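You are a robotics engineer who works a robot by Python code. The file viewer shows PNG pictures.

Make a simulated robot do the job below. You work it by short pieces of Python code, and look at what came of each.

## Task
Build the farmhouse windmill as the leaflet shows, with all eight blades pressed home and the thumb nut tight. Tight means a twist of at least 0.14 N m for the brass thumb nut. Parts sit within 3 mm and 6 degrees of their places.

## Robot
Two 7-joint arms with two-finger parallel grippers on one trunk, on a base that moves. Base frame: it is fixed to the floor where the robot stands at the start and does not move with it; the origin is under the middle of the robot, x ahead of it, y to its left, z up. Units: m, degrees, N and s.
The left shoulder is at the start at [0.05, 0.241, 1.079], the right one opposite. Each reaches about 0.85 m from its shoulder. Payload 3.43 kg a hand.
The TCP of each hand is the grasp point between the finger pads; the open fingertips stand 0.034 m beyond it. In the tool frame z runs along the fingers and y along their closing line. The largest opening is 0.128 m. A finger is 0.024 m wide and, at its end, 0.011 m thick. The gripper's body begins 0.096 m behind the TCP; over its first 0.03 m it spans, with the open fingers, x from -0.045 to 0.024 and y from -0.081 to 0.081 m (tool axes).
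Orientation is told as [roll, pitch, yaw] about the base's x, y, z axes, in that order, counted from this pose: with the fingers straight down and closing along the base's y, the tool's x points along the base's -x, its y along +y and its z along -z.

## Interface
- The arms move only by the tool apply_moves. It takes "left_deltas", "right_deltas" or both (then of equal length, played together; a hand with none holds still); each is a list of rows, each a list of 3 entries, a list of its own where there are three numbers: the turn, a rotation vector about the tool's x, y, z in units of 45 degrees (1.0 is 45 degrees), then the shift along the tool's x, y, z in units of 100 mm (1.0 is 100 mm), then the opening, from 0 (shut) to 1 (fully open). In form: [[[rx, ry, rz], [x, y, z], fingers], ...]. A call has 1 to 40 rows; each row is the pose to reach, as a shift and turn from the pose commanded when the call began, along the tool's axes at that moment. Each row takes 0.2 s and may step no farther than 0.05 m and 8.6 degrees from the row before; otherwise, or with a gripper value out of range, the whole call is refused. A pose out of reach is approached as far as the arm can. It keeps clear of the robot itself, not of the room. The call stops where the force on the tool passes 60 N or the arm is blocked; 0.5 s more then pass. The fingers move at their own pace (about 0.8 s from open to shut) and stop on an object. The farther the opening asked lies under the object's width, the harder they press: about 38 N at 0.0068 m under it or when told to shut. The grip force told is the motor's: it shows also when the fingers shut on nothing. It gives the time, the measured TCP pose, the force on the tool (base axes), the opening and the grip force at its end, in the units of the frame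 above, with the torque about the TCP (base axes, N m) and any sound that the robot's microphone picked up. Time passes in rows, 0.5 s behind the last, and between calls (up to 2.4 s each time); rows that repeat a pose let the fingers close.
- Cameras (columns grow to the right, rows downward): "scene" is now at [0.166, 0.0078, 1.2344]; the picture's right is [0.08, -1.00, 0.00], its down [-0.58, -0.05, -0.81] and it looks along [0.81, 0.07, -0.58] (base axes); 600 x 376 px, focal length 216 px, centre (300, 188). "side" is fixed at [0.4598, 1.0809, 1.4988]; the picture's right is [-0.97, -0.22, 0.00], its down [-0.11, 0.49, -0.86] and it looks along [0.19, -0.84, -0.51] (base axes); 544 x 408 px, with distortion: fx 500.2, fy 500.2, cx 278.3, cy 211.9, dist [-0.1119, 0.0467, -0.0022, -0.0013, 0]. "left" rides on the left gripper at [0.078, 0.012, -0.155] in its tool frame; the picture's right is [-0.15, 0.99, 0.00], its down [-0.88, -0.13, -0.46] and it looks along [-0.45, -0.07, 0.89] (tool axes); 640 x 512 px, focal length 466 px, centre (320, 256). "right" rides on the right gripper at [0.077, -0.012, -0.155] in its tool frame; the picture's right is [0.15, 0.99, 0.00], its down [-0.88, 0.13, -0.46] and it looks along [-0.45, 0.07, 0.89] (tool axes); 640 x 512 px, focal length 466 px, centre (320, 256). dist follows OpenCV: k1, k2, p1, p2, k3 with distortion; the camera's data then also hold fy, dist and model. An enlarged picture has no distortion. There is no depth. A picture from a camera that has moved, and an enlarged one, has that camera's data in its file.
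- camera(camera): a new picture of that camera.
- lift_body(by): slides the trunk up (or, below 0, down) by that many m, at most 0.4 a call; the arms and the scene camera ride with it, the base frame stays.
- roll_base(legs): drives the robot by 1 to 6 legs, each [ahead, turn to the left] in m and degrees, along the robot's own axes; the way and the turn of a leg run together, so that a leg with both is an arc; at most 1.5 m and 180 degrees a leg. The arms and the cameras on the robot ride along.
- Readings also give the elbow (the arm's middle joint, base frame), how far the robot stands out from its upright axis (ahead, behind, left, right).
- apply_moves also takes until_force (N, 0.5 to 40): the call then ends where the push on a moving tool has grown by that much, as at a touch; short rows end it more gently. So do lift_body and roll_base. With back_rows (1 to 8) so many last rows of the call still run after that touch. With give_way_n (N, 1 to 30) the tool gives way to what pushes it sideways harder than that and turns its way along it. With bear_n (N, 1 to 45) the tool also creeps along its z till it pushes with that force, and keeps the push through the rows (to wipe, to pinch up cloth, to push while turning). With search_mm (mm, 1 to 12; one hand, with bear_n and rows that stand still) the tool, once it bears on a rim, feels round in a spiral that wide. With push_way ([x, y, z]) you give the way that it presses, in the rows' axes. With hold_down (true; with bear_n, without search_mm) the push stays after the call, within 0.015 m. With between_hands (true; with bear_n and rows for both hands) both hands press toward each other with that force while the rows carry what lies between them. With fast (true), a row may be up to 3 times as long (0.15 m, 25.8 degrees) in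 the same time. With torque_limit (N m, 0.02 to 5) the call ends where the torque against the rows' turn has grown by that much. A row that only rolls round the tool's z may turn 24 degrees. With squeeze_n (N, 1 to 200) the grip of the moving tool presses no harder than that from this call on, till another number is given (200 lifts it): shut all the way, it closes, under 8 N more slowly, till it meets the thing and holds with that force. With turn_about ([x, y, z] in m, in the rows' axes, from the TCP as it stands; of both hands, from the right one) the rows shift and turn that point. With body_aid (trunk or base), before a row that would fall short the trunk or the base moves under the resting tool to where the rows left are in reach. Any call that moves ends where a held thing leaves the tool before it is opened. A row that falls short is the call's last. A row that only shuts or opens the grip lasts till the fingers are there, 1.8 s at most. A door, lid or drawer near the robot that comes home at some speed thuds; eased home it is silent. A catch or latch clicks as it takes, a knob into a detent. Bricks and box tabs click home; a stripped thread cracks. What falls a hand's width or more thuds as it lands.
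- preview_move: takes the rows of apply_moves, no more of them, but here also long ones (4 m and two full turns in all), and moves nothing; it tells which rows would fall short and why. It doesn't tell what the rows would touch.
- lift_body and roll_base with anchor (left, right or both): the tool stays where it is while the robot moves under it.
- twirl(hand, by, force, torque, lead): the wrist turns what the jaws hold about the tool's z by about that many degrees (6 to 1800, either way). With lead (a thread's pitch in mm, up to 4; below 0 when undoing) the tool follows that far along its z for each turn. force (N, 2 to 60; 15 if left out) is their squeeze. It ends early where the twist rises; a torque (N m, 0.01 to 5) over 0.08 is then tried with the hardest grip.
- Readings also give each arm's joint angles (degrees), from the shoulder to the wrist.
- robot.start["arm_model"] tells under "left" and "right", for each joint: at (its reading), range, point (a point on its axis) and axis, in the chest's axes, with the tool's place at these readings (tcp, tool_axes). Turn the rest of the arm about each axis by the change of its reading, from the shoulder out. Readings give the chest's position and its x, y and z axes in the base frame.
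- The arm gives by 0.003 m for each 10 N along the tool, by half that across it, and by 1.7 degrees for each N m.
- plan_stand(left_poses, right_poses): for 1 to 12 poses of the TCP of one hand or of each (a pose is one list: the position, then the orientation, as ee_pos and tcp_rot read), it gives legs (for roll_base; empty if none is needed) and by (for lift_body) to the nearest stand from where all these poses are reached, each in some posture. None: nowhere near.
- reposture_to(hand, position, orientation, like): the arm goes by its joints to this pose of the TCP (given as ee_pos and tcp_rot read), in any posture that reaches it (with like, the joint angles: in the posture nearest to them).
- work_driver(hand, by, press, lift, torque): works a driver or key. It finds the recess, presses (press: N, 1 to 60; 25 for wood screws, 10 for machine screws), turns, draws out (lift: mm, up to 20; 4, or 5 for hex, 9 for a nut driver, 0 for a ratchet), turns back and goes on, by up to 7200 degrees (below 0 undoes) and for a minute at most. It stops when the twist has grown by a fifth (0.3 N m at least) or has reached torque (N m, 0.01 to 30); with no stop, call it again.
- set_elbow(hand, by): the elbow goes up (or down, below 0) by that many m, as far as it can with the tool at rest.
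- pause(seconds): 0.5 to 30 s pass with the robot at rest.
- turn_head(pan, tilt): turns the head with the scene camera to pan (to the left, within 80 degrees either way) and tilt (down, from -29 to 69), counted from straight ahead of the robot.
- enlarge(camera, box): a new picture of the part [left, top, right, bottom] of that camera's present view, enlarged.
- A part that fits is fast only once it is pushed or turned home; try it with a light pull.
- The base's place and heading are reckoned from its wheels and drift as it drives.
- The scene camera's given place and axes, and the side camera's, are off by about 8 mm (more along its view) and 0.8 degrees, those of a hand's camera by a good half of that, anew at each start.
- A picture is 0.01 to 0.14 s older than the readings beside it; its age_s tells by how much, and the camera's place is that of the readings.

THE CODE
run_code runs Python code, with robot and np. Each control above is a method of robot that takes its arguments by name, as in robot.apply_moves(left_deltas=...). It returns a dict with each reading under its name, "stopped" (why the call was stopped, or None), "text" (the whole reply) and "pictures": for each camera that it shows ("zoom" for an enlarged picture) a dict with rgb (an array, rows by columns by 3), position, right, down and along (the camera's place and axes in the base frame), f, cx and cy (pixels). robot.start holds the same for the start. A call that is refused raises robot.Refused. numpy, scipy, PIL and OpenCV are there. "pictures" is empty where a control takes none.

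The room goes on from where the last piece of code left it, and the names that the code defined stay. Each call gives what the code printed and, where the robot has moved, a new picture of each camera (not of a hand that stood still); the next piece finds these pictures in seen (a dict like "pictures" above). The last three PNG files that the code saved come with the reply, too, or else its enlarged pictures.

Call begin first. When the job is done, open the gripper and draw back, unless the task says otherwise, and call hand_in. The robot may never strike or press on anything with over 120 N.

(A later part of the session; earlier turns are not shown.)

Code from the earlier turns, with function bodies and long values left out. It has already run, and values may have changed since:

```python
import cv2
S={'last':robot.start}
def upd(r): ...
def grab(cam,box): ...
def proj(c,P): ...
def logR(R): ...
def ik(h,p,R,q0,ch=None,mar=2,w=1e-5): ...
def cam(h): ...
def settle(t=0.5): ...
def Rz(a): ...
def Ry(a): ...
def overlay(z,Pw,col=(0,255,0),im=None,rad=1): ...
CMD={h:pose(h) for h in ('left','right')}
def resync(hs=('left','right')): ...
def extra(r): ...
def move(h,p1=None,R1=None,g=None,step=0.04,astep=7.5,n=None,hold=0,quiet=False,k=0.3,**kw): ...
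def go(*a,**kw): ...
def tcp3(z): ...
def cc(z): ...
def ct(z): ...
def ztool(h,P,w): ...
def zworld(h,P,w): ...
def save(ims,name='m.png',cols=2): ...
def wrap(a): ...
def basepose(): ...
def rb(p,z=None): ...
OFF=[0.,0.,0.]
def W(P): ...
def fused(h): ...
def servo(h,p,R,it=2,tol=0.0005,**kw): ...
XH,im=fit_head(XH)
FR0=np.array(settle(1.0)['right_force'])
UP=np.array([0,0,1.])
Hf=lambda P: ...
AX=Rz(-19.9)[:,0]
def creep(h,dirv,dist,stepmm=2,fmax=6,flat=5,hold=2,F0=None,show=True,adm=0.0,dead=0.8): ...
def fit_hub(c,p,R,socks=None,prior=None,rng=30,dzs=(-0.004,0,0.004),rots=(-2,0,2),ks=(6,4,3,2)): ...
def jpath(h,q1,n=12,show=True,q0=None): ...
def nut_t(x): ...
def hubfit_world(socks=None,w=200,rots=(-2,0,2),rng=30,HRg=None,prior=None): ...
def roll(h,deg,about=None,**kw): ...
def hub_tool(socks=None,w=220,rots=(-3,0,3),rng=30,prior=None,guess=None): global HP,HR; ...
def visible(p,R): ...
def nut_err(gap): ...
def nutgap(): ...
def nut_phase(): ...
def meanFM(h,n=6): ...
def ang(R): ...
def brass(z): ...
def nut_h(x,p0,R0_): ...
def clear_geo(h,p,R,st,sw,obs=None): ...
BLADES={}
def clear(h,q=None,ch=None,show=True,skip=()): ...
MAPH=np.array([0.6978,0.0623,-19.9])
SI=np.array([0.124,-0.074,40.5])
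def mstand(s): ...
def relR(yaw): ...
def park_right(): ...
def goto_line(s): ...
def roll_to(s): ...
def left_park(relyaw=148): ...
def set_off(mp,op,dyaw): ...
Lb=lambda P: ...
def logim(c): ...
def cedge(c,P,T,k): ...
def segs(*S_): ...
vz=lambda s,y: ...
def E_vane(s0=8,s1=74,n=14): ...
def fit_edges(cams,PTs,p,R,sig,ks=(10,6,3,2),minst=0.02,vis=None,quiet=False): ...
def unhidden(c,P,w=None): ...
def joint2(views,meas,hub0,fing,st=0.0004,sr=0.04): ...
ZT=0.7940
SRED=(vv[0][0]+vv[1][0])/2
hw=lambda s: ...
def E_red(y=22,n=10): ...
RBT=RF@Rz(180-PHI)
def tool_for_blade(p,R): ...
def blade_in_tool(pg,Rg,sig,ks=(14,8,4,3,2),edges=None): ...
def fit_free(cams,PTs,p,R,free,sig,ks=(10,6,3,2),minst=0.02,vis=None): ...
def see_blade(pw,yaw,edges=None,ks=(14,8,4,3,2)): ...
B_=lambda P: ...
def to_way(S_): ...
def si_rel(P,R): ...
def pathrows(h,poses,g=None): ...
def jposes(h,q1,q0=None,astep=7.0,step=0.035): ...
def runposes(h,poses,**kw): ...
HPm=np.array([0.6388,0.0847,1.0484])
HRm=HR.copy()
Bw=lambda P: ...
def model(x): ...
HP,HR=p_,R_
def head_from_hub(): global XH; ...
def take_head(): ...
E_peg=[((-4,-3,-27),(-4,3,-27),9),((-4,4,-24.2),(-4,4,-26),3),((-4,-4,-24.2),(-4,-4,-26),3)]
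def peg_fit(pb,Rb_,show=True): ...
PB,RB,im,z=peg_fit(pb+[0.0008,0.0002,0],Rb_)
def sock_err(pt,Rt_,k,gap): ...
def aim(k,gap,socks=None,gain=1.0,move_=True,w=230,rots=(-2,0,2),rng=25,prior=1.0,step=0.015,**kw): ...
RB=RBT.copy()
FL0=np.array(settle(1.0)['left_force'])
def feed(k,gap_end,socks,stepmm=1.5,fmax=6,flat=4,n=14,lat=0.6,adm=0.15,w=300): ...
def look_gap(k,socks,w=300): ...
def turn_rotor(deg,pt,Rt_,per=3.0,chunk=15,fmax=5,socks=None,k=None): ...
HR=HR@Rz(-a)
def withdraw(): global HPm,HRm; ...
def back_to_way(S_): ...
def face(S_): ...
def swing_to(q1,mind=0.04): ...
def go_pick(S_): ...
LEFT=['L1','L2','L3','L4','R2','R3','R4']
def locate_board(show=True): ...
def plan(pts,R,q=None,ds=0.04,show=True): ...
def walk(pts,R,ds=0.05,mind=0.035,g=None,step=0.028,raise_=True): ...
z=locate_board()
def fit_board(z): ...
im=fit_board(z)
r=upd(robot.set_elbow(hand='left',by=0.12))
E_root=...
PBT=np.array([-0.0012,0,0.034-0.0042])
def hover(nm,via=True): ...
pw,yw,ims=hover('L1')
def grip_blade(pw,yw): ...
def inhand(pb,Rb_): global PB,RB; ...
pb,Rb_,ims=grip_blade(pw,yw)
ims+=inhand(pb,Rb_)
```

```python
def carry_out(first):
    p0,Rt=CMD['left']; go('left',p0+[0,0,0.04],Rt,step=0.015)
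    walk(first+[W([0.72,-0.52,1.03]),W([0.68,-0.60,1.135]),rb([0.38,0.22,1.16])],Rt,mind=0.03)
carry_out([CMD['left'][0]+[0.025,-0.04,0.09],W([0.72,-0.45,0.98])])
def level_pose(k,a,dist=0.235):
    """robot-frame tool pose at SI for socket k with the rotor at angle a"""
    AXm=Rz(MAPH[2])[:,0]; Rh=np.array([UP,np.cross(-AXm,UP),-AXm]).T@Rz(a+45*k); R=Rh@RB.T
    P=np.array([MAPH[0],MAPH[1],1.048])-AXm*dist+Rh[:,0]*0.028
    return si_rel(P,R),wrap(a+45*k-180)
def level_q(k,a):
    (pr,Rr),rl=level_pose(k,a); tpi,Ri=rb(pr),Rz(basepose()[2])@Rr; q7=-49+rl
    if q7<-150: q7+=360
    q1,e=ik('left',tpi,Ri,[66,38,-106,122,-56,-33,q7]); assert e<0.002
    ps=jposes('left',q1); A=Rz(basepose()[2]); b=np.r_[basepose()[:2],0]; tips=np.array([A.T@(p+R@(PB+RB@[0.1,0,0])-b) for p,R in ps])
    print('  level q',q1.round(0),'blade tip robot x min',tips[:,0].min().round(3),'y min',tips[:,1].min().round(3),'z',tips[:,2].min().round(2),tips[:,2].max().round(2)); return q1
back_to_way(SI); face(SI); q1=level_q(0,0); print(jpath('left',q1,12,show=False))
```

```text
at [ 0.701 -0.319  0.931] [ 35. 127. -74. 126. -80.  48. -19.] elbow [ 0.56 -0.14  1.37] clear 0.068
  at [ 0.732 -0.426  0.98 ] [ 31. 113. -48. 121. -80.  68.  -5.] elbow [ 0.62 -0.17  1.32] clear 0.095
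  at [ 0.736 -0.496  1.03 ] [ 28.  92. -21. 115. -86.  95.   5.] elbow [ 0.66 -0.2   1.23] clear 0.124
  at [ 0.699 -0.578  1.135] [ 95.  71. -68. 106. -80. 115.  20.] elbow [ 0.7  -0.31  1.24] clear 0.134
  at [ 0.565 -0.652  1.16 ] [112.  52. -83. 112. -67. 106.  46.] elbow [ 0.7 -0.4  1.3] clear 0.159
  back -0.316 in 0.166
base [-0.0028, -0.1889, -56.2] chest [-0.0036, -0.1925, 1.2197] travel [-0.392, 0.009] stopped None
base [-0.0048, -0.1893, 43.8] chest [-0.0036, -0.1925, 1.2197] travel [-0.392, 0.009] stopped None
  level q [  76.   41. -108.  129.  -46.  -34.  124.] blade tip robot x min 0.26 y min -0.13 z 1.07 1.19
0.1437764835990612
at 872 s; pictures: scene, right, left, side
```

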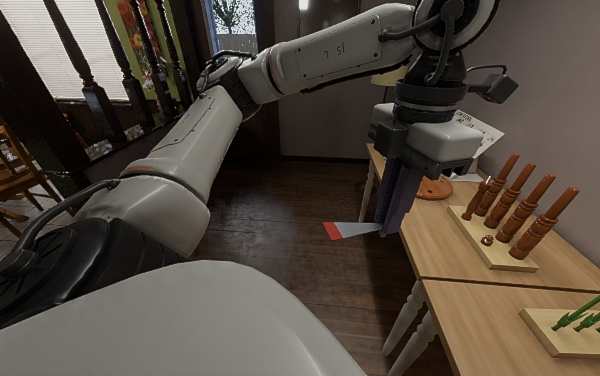

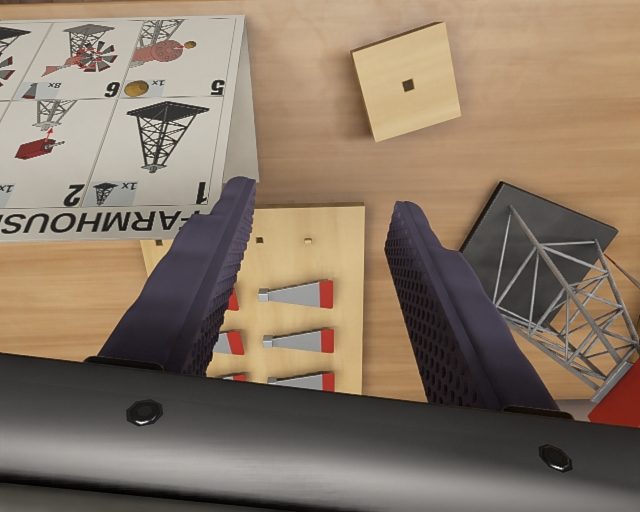

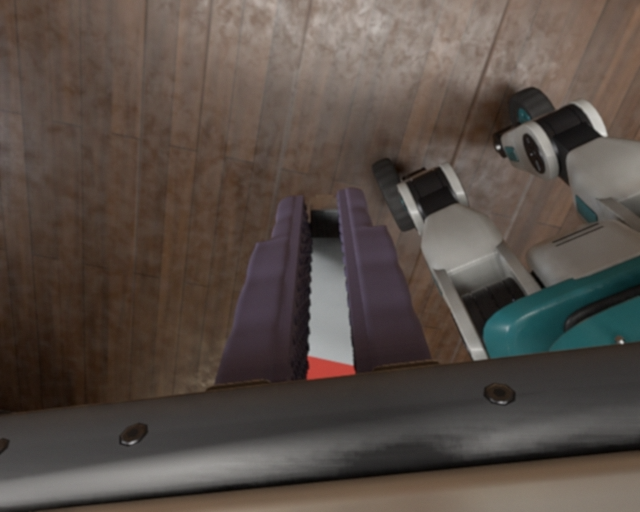

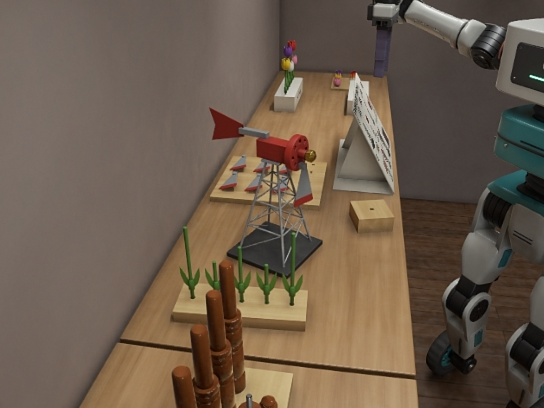

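```python
swing_to(q1); upd(robot.turn_head(pan=-15,tilt=28)); settle()
OFF_SI=[-0.0016,0.0019,0.3]; FREE=[0,1,2,3,5,6,7]
def find_hub(socks,w=240,rng=130,rots=(-3,0,3),setyaw=True):
    global HP,HR
    HP=W(HPm); HR=Rz(OFF[2])@HRm
    z=zworld('left',HP,w); c=cc(z)
    p_,R_,info,im=fit_hub(c,HP,HR,socks=socks,rots=rots,rng=rng,prior=2)
    dy=np.degrees(np.arctan2(-R_[1,2],-R_[0,2]))-MAPH[2]
    print('  hub',info,'shift',((p_-HP)*1e3).round(1),'rot',np.degrees(logR(R_@HR.T)).round(1),'dyaw %.1f'%dy); HP,HR=p_,R_
    return dy,im,info
OFF[:]=OFF_SI
dy,im,info=find_hub(FREE); ims=inhand(PB,RB); save([im,ims[1]])
```

```text
swing clearance 0.144
  q [  81.   40. -113.  129.  -48.  -37.  129.] elbow [-0.086, 0.3218, 1.1718] w 0.0135
  hub score 0.116 inl 125/140 rms 0.32 shift [ 0.1  5.3 -0.2] rot [-1.  -0.7  0.6] dyaw 1.2
  in hand n 29/29 inl 29 med 0.28 [-0.95 -0.01 29.85] rot [-0.2  0.  -0. ] w 0.0135
at 881 s; pictures: scene, left, side, m.png
```

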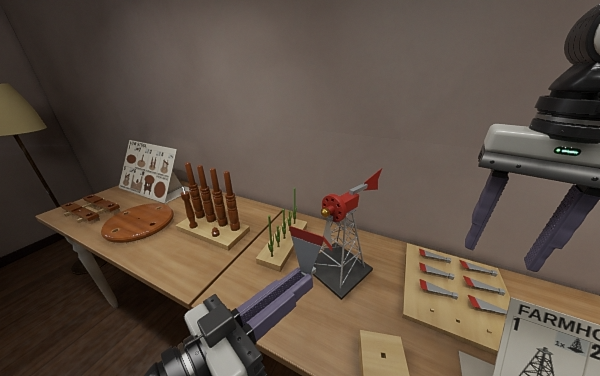

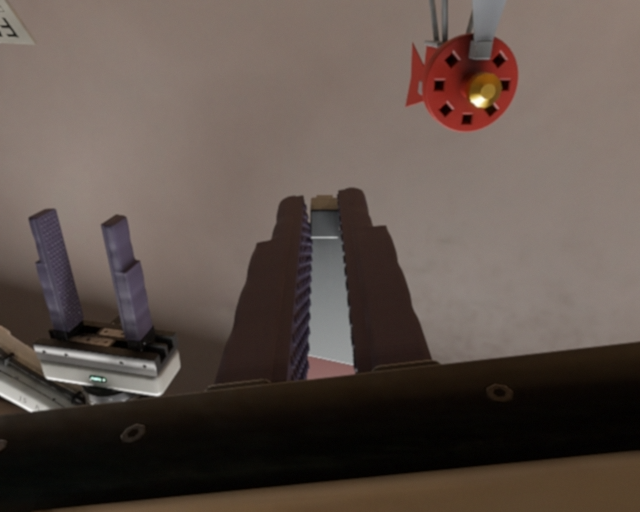

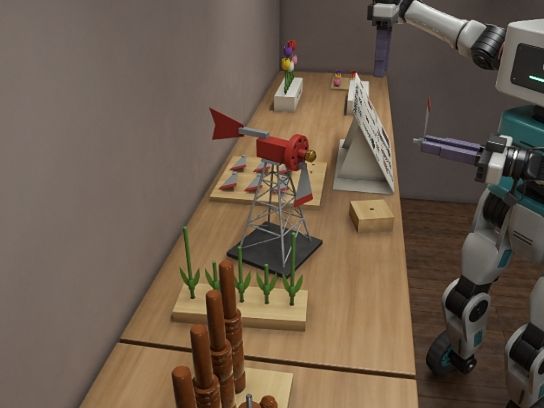

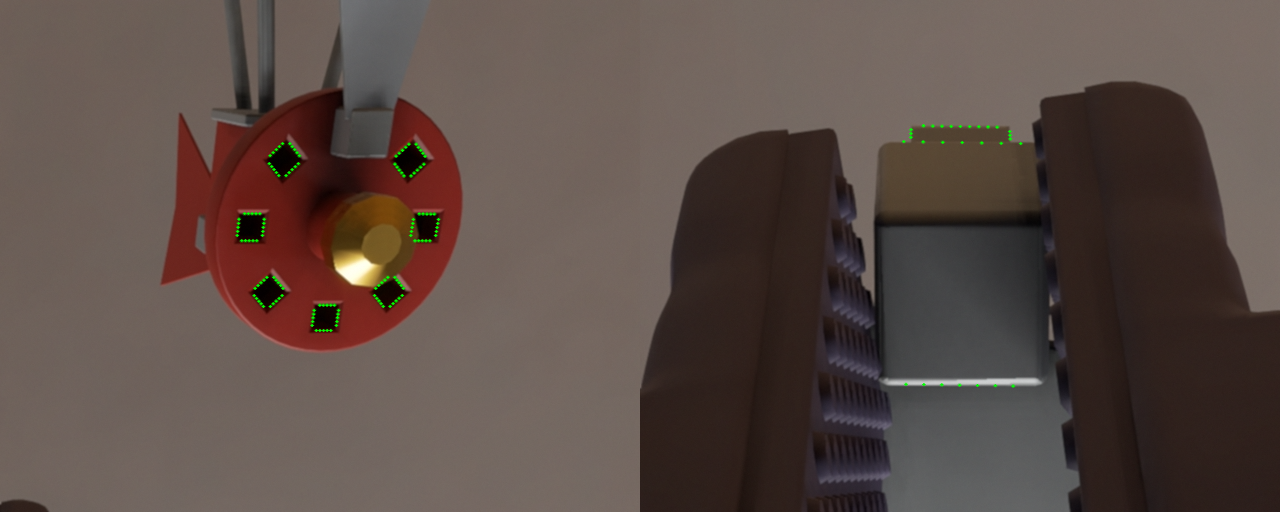

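```python
set_off(HPm,HP,0.8)
roll_to(mstand(SI)); print(basepose(),mstand(SI))
dy,im,info=find_hub(FREE,rng=70); set_off(HPm,HP,dy)
head_from_hub(); take_head(); print(XH,Hf(HP))
zd=grab('side',[250,40,400,190]); sc=cam('scene'); uv=proj(sc,HP+[0,0,0.07]); zs=grab('scene',[uv[0]-70,uv[1]-50,uv[0]+70,uv[1]+50])
save([im,cv2.resize(zd['rgb'],(640,512)),cv2.resize(zs['rgb'],(640,512))])
```

```text
OFF [0.0009 0.0078 0.8   ]
base [-0.0059, -0.1898, 43.6] chest [-0.0022, -0.1918, 1.2201] travel [-0.391, 0.01] stopped None
base [0.1225, -0.0707, 43.3] chest [0.1242, -0.0699, 1.2186] travel [-0.391, 0.01] stopped None
[ 0.1242 -0.0699 43.3468] [ 0.1232 -0.0743 41.3   ]
  hub score 0.120 inl 140/140 rms 0.17 shift [-0.8  0.7 -1.8] rot [-0.7  0.7  0. ] dyaw 1.1
  OFF [0.0017 0.0088 1.111 ]
  head guess [  0.6931   0.0726   1.0658 -18.789 ]
fit n=82 inl=80 med=0.06
head [  0.6945   0.0719   1.0643 -19.2301]
  servo err mm [ 0.2  0.6 -0.5] deg [-0.14 -0.02 -0.19]
  right width 0.0356
  right net force [ 0.6 -0.3  2.6] M [-0.02, 0.03, -0.02]
[  0.6945   0.0719   1.0643 -19.2301] [-64.3  -0.4 -18. ]
at 903 s; pictures: scene, right, left, side, h.png, m.png
```

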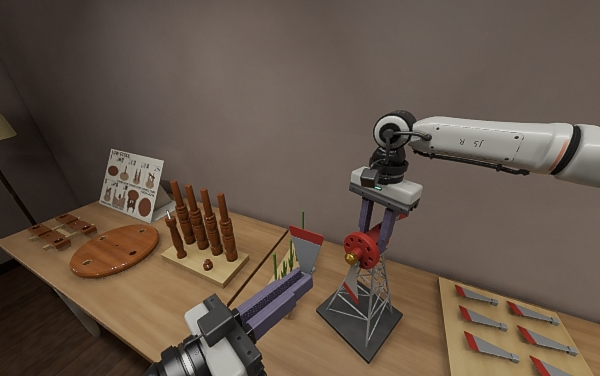

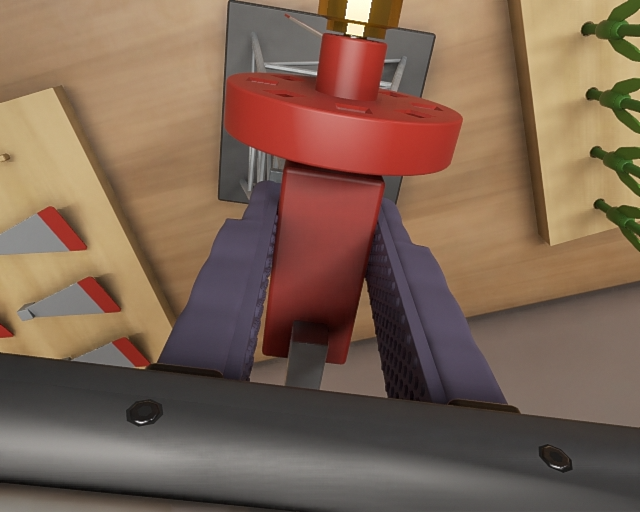

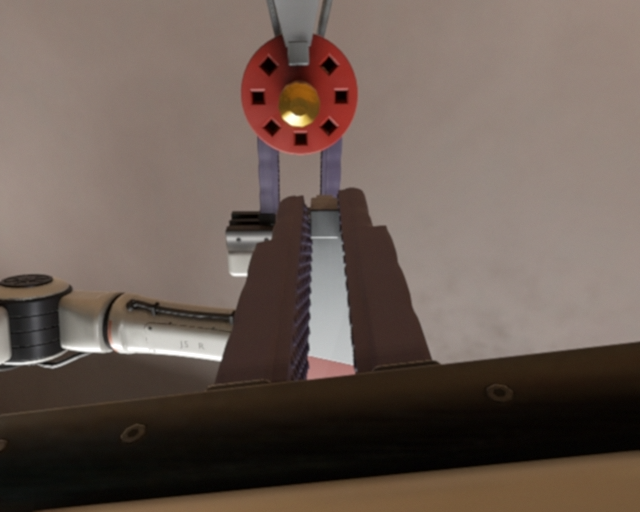

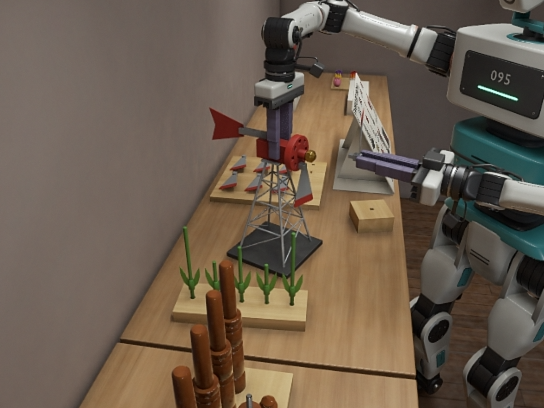

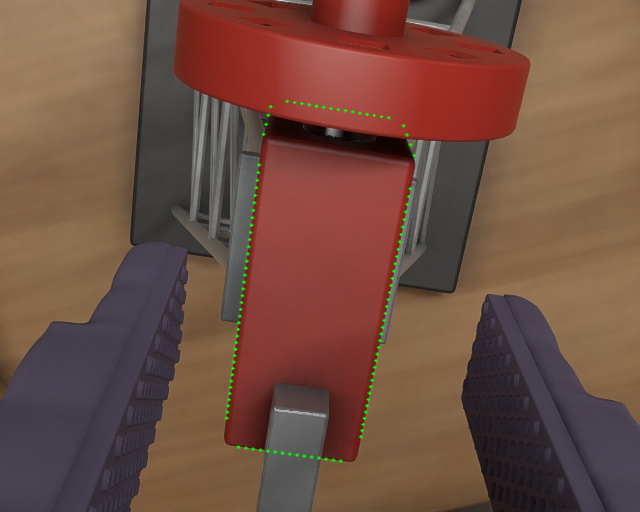

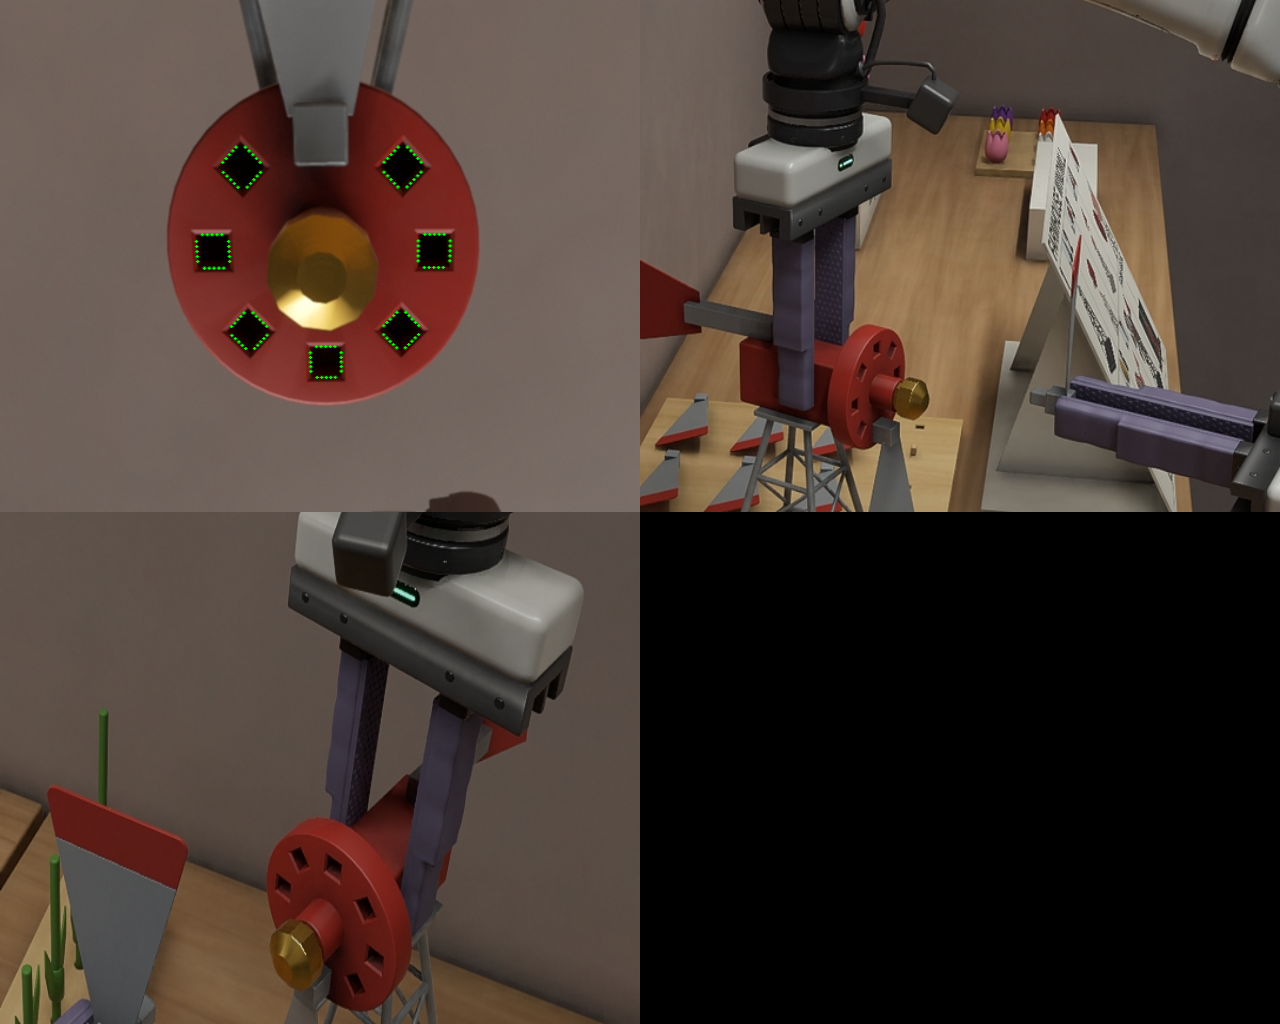

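```python
def socks_for(k,near):
    hide={k}|({(k+1)%8,(k-1)%8} if near else set())
    return [i for i in FREE if i not in hide]
def approach(k,socks=None):
    global FL0
    sn=socks or socks_for(k,True); sf=sorted(set(socks_for(k,False)+sn))
    aim(k,0.058,socks=sf+[k],prior=2,step=0.025); FL0=np.array(settle(1.2)['left_force'])
    e,er,im1=aim(k,0.030,socks=sf,prior=2)
    aim(k,0.010,socks=sn,w=280,prior=1,step=0.008)
    aim(k,0.004,socks=sn,w=300,prior=1,step=0.004)
    e,er,im2=aim(k,0.004,socks=sn,w=300,prior=1,move_=False)
    z=ztool('left',PB+[0,0,0.03],107); zd=grab('side',[270,115,350,195]); print('  F',(np.array(S['last']['left_force'])-FL0).round(1),S['last']['left_joint angles'])
    save([im1,im2,z['rgb'],cv2.resize(zd['rgb'],(640,512))]); return sn
SK=approach(0)
```

```text
hub score 0.119 inl 140/140 rms 0.16 ang 1.4 | peg radial,tang,gap [  1.3  13.  125.1] rot [ 1.58 -0.69 -1.3 ]
  hub score 0.115 inl 120/120 rms 0.17 ang 1.4 | peg radial,tang,gap [ 1.48 -2.77 57.73] rot [0.14 0.57 0.06]
  hub score 0.118 inl 80/80 rms 0.14 ang 1.4 | peg radial,tang,gap [-0.08  0.06 29.57] rot [ 0.13 -0.47  0.03]
  hub score 0.116 inl 80/80 rms 0.14 ang 1.4 | peg radial,tang,gap [-0.92  1.26 10.49] rot [ 0.07 -0.58  0.02]
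  hub score 0.117 inl 79/80 rms 0.18 ang 1.3 | peg radial,tang,gap [-1.2   0.66  3.68] rot [0.21 0.2  0.05]
  F [-0.1 -0.4 -1.1] [81.3, 18.0, -108.0, 108.4, -38.8, -34.9, 129.7]
at 909 s; pictures: scene, left, side, m.png
```

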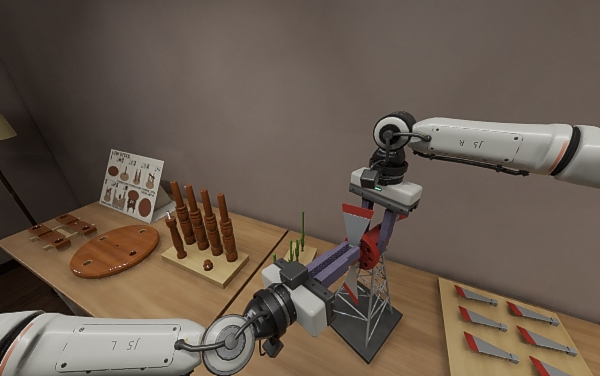

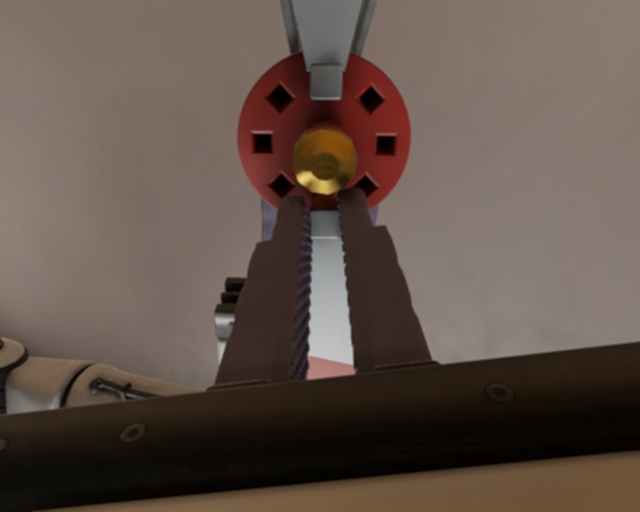

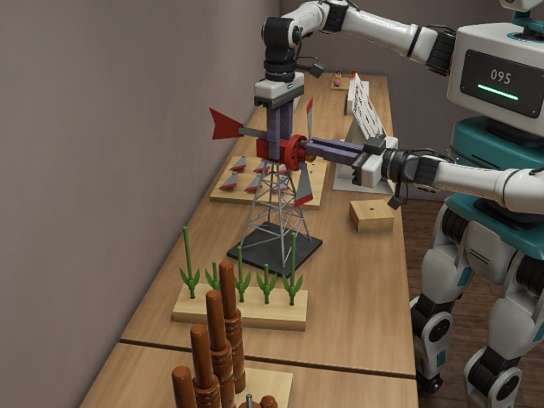

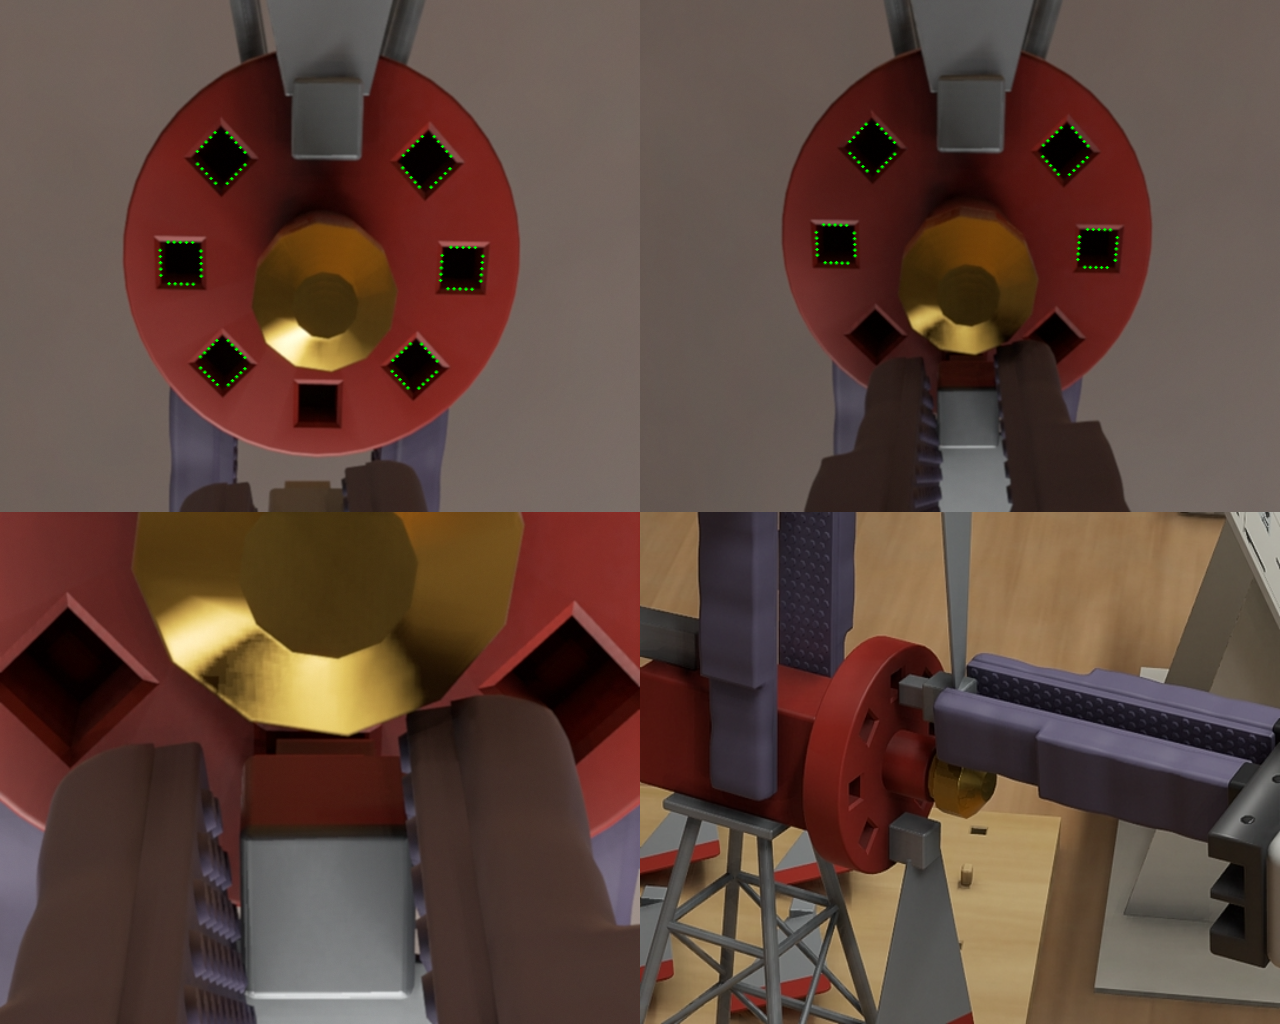

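```python
HEARD=[]
def note(r):
    extra(r)
    if 'heard' in r['text']: HEARD.append([l for l in r['text'].split('\n') if 'heard' in l][0])
    return r
def feed(k,gap_end,socks,stepmm=1.6,fmax=5,flat=4,n=24,lat=0.7,adm=0.15,w=300,meas=None):
    """advance with a look at each step; before the mouth steer by sight, inside by feel"""
    for i in range(n):
        r=note(settle(0.5)); F=np.array(r['left_force'])-FL0; Fr=np.array(r['right_force'])-FR0
        pt,Rt_,info,im,R=(meas or (lambda:hub_tool(socks=socks,w=w,rots=(-1.5,0,1.5),rng=16,prior=1.0)))()
        dp,dR,e,er=sock_err(pt,Rt_,k,0); Ft=R.T@F; nrm=-Rt_[:,2]
        print('  peg',(e*1e3).round(1),'rot',er.round(1),'ang %.1f'%ang(HR),'F tool',Ft.round(1),'R ax %.1f'%(Fr@AX),'w',r['left_gripper_width'],info[11:23])
        if e[2]<=gap_end+0.0004 or -Ft[2]>fmax or np.hypot(Ft[0],Ft[1])>flat: break
        dl=-(Rt_@Rz(45*k))@(e*[1,1,0]); adv=min(stepmm*1e-3,e[2]-gap_end)
        if e[2]<-0.0015:
            fl=Ft*[1,1,0]; nl=np.linalg.norm(fl); dl=fl/max(nl,1e-6)*min(max(0,nl-0.8)*adm,0.6)*1e-3
        else:
            if e[2]>0 and np.linalg.norm(dl)>0.0006: adv=np.clip(e[2]-0.0022,-0.0005,adv)
            dl=dl*lat
        p0,R0_=CMD['left']; r=go('left',p0+R0_@(dl+nrm*adv),R0_,k=0,hold=1)
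        if 'heard' in r['text']: HEARD.append([l for l in r['text'].split('\n') if 'heard' in l][0])
    return e,Ft,im
e,Ft,im=feed(0,-0.0135,SK); print(HEARD)
zd=grab('side',[280,125,330,175]); zr=zworld('right',HP+[0,0,0.03],200)
save([cv2.resize(zd['rgb'],(640,512)),zr['rgb']])
```

```text
peg [-1.2  0.6  3.8] rot [0. 0. 0.] ang 1.4 F tool [ 0.1 -1.3 -1. ] R ax 0.1 w 0.0135  inl 78/80 r
  peg [-0.   0.4  2.5] rot [ 0.2 -0.1  0. ] ang 1.4 F tool [-0.  -1.4 -0.1] R ax 0.5 w 0.0135  inl 80/80 r
  peg [-0.7  0.4  0.5] rot [0.2 0.2 0.1] ang 1.3 F tool [ 1.4 -0.7 -0.4] R ax 0.3 w 0.0135  inl 80/80 r
  peg [0.5 0.1 0.7] rot [0.3 0.1 0.1] ang 1.4 F tool [ 1.4 -0.3 -0.1] R ax 0.7 w 0.0135  inl 79/80 r
  peg [ 0.4  0.5 -0.4] rot [0.1 0.  0.1] ang 1.4 F tool [ 0.9 -0.7 -0.6] R ax 0.1 w 0.0135  inl 80/80 r
  peg [ 0.1  0.1 -1.8] rot [ 0.  -0.6 -0.9] ang 2.3 F tool [ 2.5  0.  -0.7] R ax 0.5 w 0.0135  inl 80/80 r
  peg [ 0.1 -0.3 -3.7] rot [-0.2 -0.9 -0.3] ang 1.7 F tool [ 1.7 -0.8 -1.1] R ax 0.5 w 0.0135  inl 80/80 r
  peg [ 0.2 -0.2 -4. ] rot [-0.1 -0.9 -1. ] ang 2.4 F tool [ 0.8 -0.6 -0.3] R ax 0.3 w 0.0135  inl 80/80 r
  peg [ 0.1 -0.2 -6.2] rot [-0.2 -0.6  0.5] ang 0.9 F tool [ 1.4 -1.4 -0.5] R ax -0.2 w 0.0135  inl 80/80 r
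  peg [ 0.1 -0.2 -7.3] rot [-0.3 -0.8  0.9] ang 0.6 F tool [ 1.2 -0.5 -0.2] R ax 0.6 w 0.0135  inl 80/80 r
  peg [-0.2 -0.2 -9. ] rot [-0.1  0.2  1.7] ang -0.3 F tool [ 0.6 -0.4 -0. ] R ax -0.8 w 0.0135  inl 80/80 r
  peg [ -0.2  -0.1 -10.5] rot [0.1 0.2 2.2] ang -0.9 F tool [ 1.7 -0.2 -0.5] R ax 0.5 w 0.0135  inl 80/80 r
  | heard: snap
  peg [ -0.1  -0.  -10.6] rot [ 0.  -0.9  1.9] ang -0.5 F tool [-1.6 -1.6 -4.3] R ax 1.1 w 0.0135  inl 80/80 r
  peg [  0.1  -0.  -10.6] rot [ 0.  -1.3  1.8] ang -0.4 F tool [-0.4 -2.3 -7.1] R ax 1.5 w 0.0135  inl 80/80 r
['heard: snap']
at 923 s; pictures: scene, left, side, m.png
```

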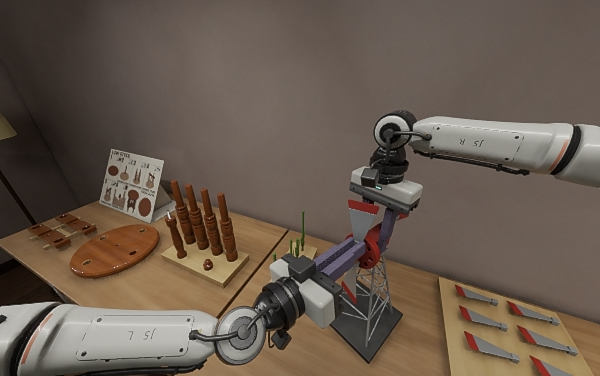

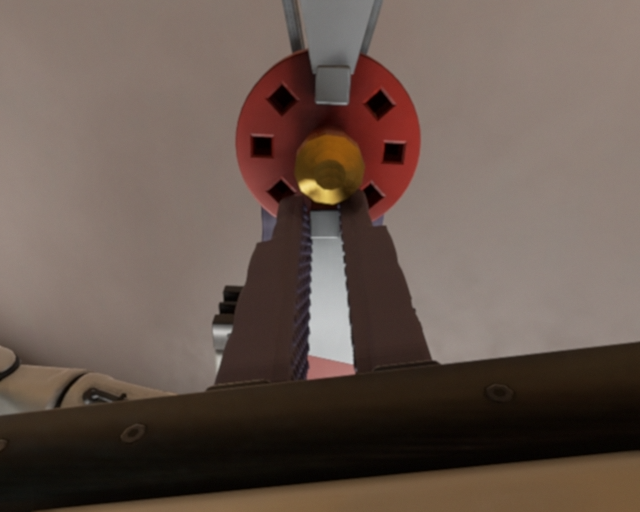

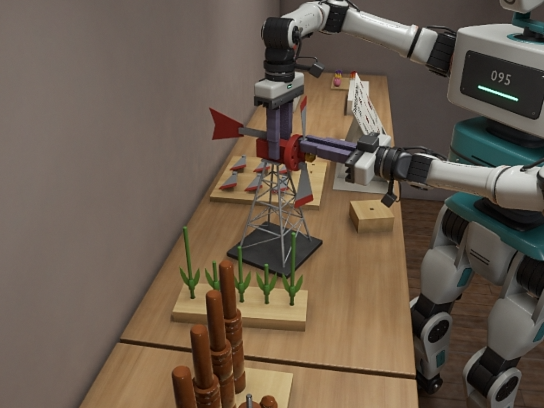

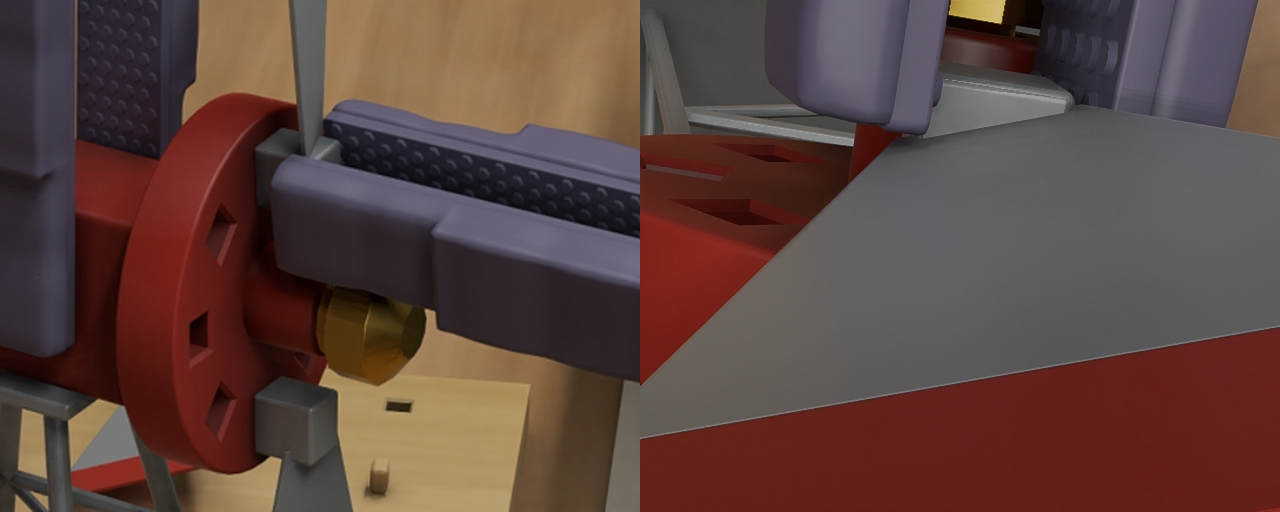

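```python
def pull_test(k,socks):
    g0=None
    for i in range(10):
        p0,R0_=CMD['left']; go('left',p0-R0_[:,2]*(0.0015 if i<2 else 0.001),R0_,k=0,hold=1)
        e,Ft,pt,Rt_,im=look_gap(k,socks); g0=e[2] if g0 is None else g0
        if Ft[2]>2.3 or e[2]>g0+0.002: break
    ok=Ft[2]>2.3 and e[2]<g0+0.0008; print('  holds:',ok)
    p0,R0_=CMD['left']; go('left',p0+R0_[:,2]*0.0015,R0_,k=0,hold=1); assert ok
    return look_gap(k,socks)
def let_go(back=0.06):
    move('left',g=0.17,hold=3,k=0,quiet=True)
    p0,R0_=CMD['left']; go('left',p0-R0_[:,2]*0.012,R0_,k=0,step=0.006); go('left',p0-R0_[:,2]*back,R0_,k=0,step=0.015); settle(1.0)
e,Ft,pt,Rt_,im=pull_test(0,SK)
for j in range(3):
    a=ang(HR); d=(-30*(j+1))-a; turn_rotor(d,pt,Rt_); HR=HR@Rz(d)
    e,Ft,pt,Rt_,im=look_gap(0,SK)
save([im],'m.png',1); clear('left')
```

```text
peg [  0.1   0.  -10.6] rot [ 0.2 -1.3  1.8] ang -0.4 F tool [-0.1 -1.6 -3.6] hub [-64.1   0.2 -16.8]  inl 80/80 r
  peg [ -0.1   0.  -10.5] rot [ 0.1 -0.9  1.8] ang -0.4 F tool [-1.4 -2.6 -0.5] hub [-64.5   0.7 -16.3]  inl 80/80 r
  peg [ -0.6   0.1 -10.3] rot [0.  0.  1.4] ang -0.1 F tool [ 1.4 -3.2 -0.3] hub [-63.7   0.2 -16.9]  inl 80/80 r
  peg [ -0.7   0.1 -10.3] rot [0.1 0.2 1.3] ang -0.1 F tool [ 1.6 -2.1  0.6] hub [-64.5   0.5 -16.2]  inl 80/80 r
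  peg [ -0.8   0.1 -10.3] rot [-0.1  0.5  1.4] ang -0.3 F tool [ 0.8 -0.5  2.1] hub [-65.    0.4 -16.2]  inl 80/80 r
  peg [ -0.9   0.1 -10.1] rot [-0.2  0.8  1.4] ang -0.2 F tool [ 1.7 -2.   4.7] hub [-65.    0.5 -16. ]  inl 80/80 r
  holds: True
  peg [ -0.9  -0.1 -10.1] rot [-0.1  0.8  1.3] ang -0.1 F tool [ 1.8 -1.6  2.2] hub [-64.9   0.3 -16. ]  inl 80/80 r
  turned -15.0 F [-1.2 -0.7  1. ] M [-0.03, -0.07, -0.02] q [  87.   13. -113.  106.  -39.  -39.  121.]
  turned -29.9 F [ 0.2 -1.4 -0.5] M [-0.01, 0.04, -0.03] q [  90.   11. -118.  107.  -39.  -43.  110.]
  peg [ -0.8  -0.  -10.2] rot [-0.   0.7  1.4] ang -29.8 F tool [ 0.6 -2.   1. ] hub [-65.4   0.2 -16.7]  inl 80/80 r
  turned -15.0 F [-2.1  0.9  2.8] M [0.01, -0.11, 0.0] q [  93.    7. -122.  107.  -39.  -48.  100.]
  turned -30.0 F [-0.7 -0.4  0.5] M [0.04, -0.05, 0.04] q [  97.    4. -126.  108.  -38.  -52.   89.]
  turned -30.2 F [ 0.4 -0.7  1.5] M [0.01, -0.05, -0.01] q [  97.    4. -126.  108.  -38.  -52.   89.]
  peg [ -0.7  -0.  -10.4] rot [0.4 0.6 1.9] ang -60.6 F tool [-1.2  0.8  0.4] hub [-66.   -0.5 -16.2]  inl 80/80 r
  turned -15.0 F [ 0.6 -0.3 -2.2] M [0.0, 0.09, 0.02] q [  98.    2. -128.  107.  -38.  -54.   76.]
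  turned -29.4 F [-1.4 -2.  -1.4] M [0.02, 0.06, -0.06] q [  94.    4. -127.  106.  -41.  -52.   60.]
  peg [ -0.6  -0.1 -10.2] rot [-0.   0.3  1.5] ang -89.4 F tool [-0.7 -1.6  0.5] hub [-64.8   1.1 -16.9]  inl 80/80 r
  clear {'tower': (0.112, 'body')}
at 948 s; pictures: scene, left, side, m.png
```

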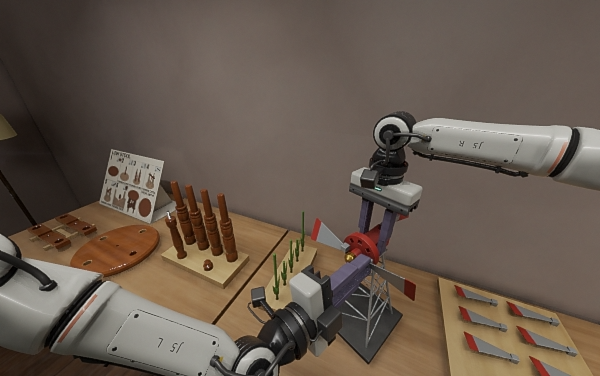

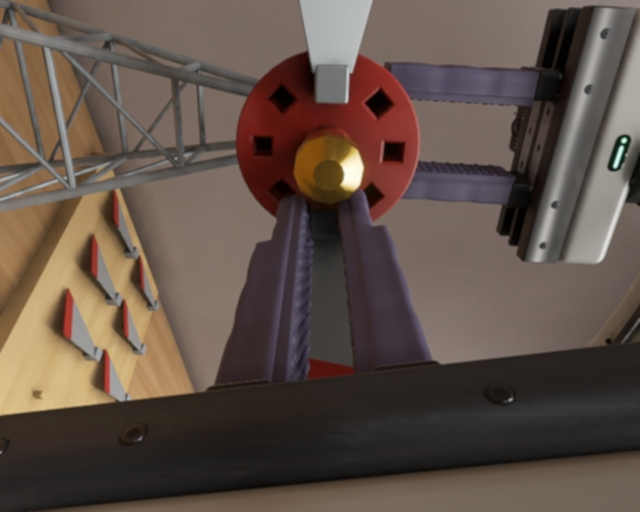

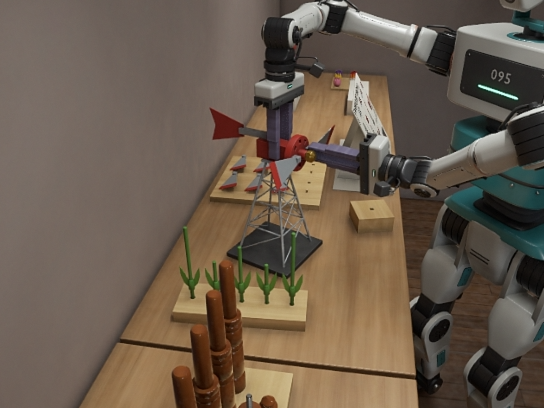

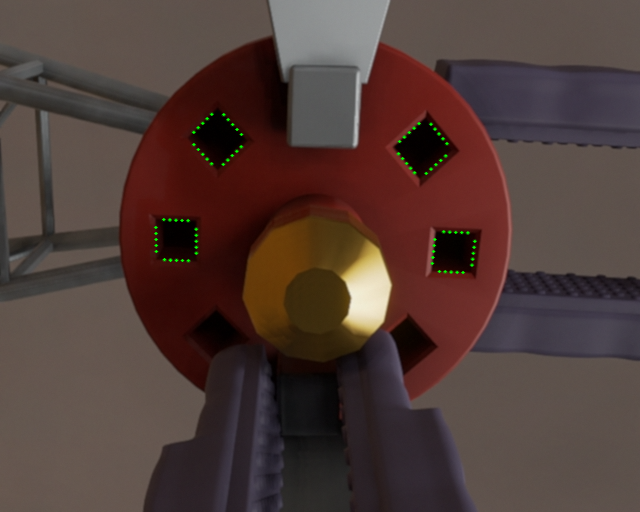

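```python
let_go(); FREE=[1,2,3,5,6,7]
pt,Rt_,info,im,R=hub_tool(socks=FREE,w=260,rots=(-6,-3,0,3,6),prior=1.5); print(info,ang(HR),Hf(HP)); settle(2.0)
pt,Rt_,info,im,R=hub_tool(socks=FREE,w=260,rots=(-6,-3,0,3,6),prior=1.5); print(info,ang(HR))
zd=grab('side',[250,110,350,210]); save([im,cv2.resize(zd['rgb'],(640,512))])
withdraw(); OFF_SI=list(OFF); print(HPm,OFF_SI)
SL2=[0.16,-0.48,-57]
go_pick(SL2)
```

```text
score 0.119 inl 120/120 rms 0.18 -88.89850653930142 [-65.2   0.2 -16.4]
score 0.120 inl 120/120 rms 0.17 -88.85979288911422
[0.6369 0.0859 1.0479] [np.float64(0.0017054123803160737), np.float64(0.008822710059122316), np.float64(1.1110214114625094)]
  back -0.198 in 0.334
base [-0.0226, -0.2084, 43.4] chest [-0.021, -0.2077, 1.223] travel [-0.393, 0.008] stopped None
  swing clearance 0.159
  q [ 129.   51. -104.  113.  -61.   96.   39.] elbow [-0.1825, 0.2827, 1.3529] w 0.0217
base [-0.0197, -0.2081, -54.0] chest [-0.0203, -0.2071, 1.2234] travel [-0.394, 0.007] stopped None
base [-0.02, -0.209, -55.5] chest [-0.0203, -0.2071, 1.2234] travel [-0.394, 0.007] stopped None
base [0.1603, -0.4748, -55.9] chest [0.1611, -0.4741, 1.2228] travel [-0.394, 0.007] stopped None
[  0.1611  -0.4741 -55.9238] [  0.1672  -0.4816 -55.889 ]
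  clear {}
at 982 s; pictures: scene, right, left, side, m.png
```

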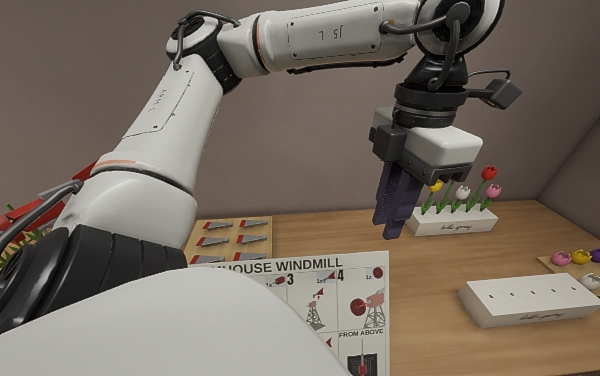

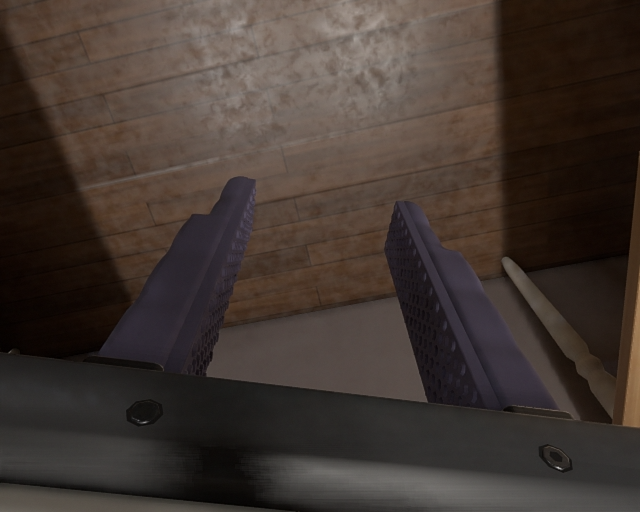

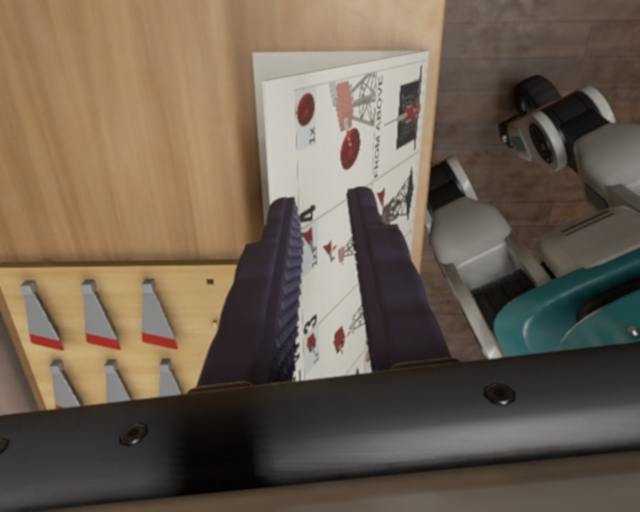

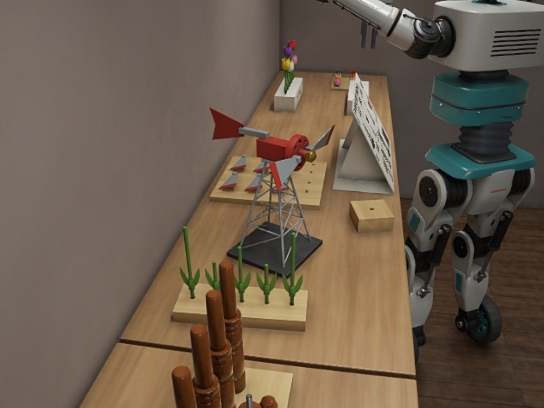

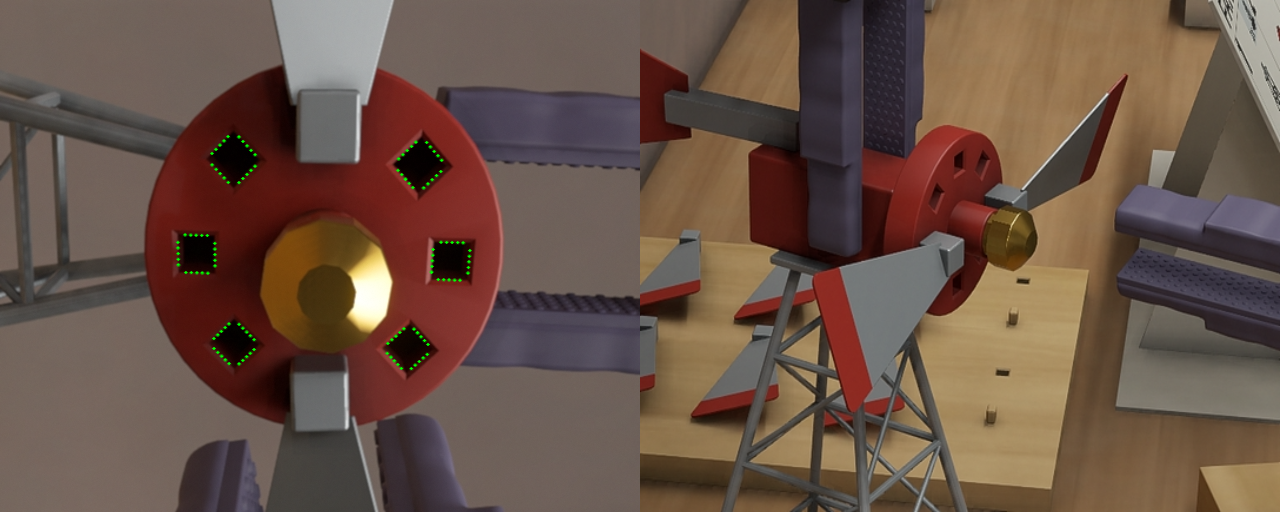

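```python
def board_look(pts=None):
    OFF[0]+=0.002; OFF[1]+=0.018; OFF[2]+=2.2
    Rt=tool_for_blade(BLADES['L1'],Rz(92.9+OFF[2]))[1]
    walk(pts or [W([0.68,-0.61,1.13]),W([0.73,-0.52,1.03]),W([0.75,-0.45,0.98])],Rt,g=0.8); settle()
    z=locate_board(); fit_board(z); return fit_board(z)
def elbow_up(zmin=1.28):
    d=zmin-S['last']['left_elbow'][2]
    if d>0.02:
        r=upd(robot.set_elbow(hand='left',by=float(d))); extra(r); settle(); resync(('left',)); print('  elbow',S['last']['left_elbow'],S['last']['left_joint angles'])
    clear('left')
im=board_look(); elbow_up()
pw,yw,ims=hover('L2'); save([im]+ims)
```

```text
at [ 0.707 -0.584  1.13 ] [ 128.   73. -108.  105.  -75.  105.   14.] elbow [ 0.68 -0.3   1.29] clear 0.159
  at [ 0.752 -0.491  1.03 ] [ 120.   93. -111.  110.  -88.   99.   -0.] elbow [ 0.65 -0.21  1.22] clear 0.124
  at [ 0.768 -0.42   0.98 ] [ 118.  105. -113.  110.  -95.   97.  -13.] elbow [ 0.61 -0.17  1.18] clear 0.106
   R4 [ -2.5 -15.4] [23. 45.] False
   R3 [-13.1 -12.5] [23. 36.] False
   R2 [ -6.7 -11.5] [26. 54.] True
   L3 [ -3.2 -11.8] [29. 49.] False
   L2 [  5.8 -13.2] [20. 44.] False
   L4 [-19.6  -8.1] [16. 14.] False
  OFF [-0.003   0.0153  3.311 ]
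  OFF [0.0006 0.0169 2.1858]
  board n 131/168 inl 130 med 0.26
  OFF [0.0006 0.0168 2.1859]
  board n 131/168 inl 130 med 0.26
  elbow [0.6127, -0.174, 1.2733] [50.3, 106.4, -59.6, 109.8, -83.0, 79.0, -12.7]
  clear {'leaflet': (0.135, 'body')}
  at [ 0.78  -0.32   0.934] [ 49. 117. -76. 106. -78.  63. -31.] elbow [ 0.57 -0.14  1.3 ] clear 0.141
  at [ 0.755 -0.28   0.874] [ 47. 118. -90. 107. -80.  48. -34.] elbow [ 0.57 -0.14  1.31] clear 0.127
  clear {'leaflet': (0.126, 'body')}
   n 78/84 inl 71 med 0.23 root in tool [-1.2  0.4 48.2] rot [ 0.1 -0.1  0.4] world [ 0.7534 -0.2774  0.794 ] 94.7
at 999 s; pictures: scene, left, side, m.png
```

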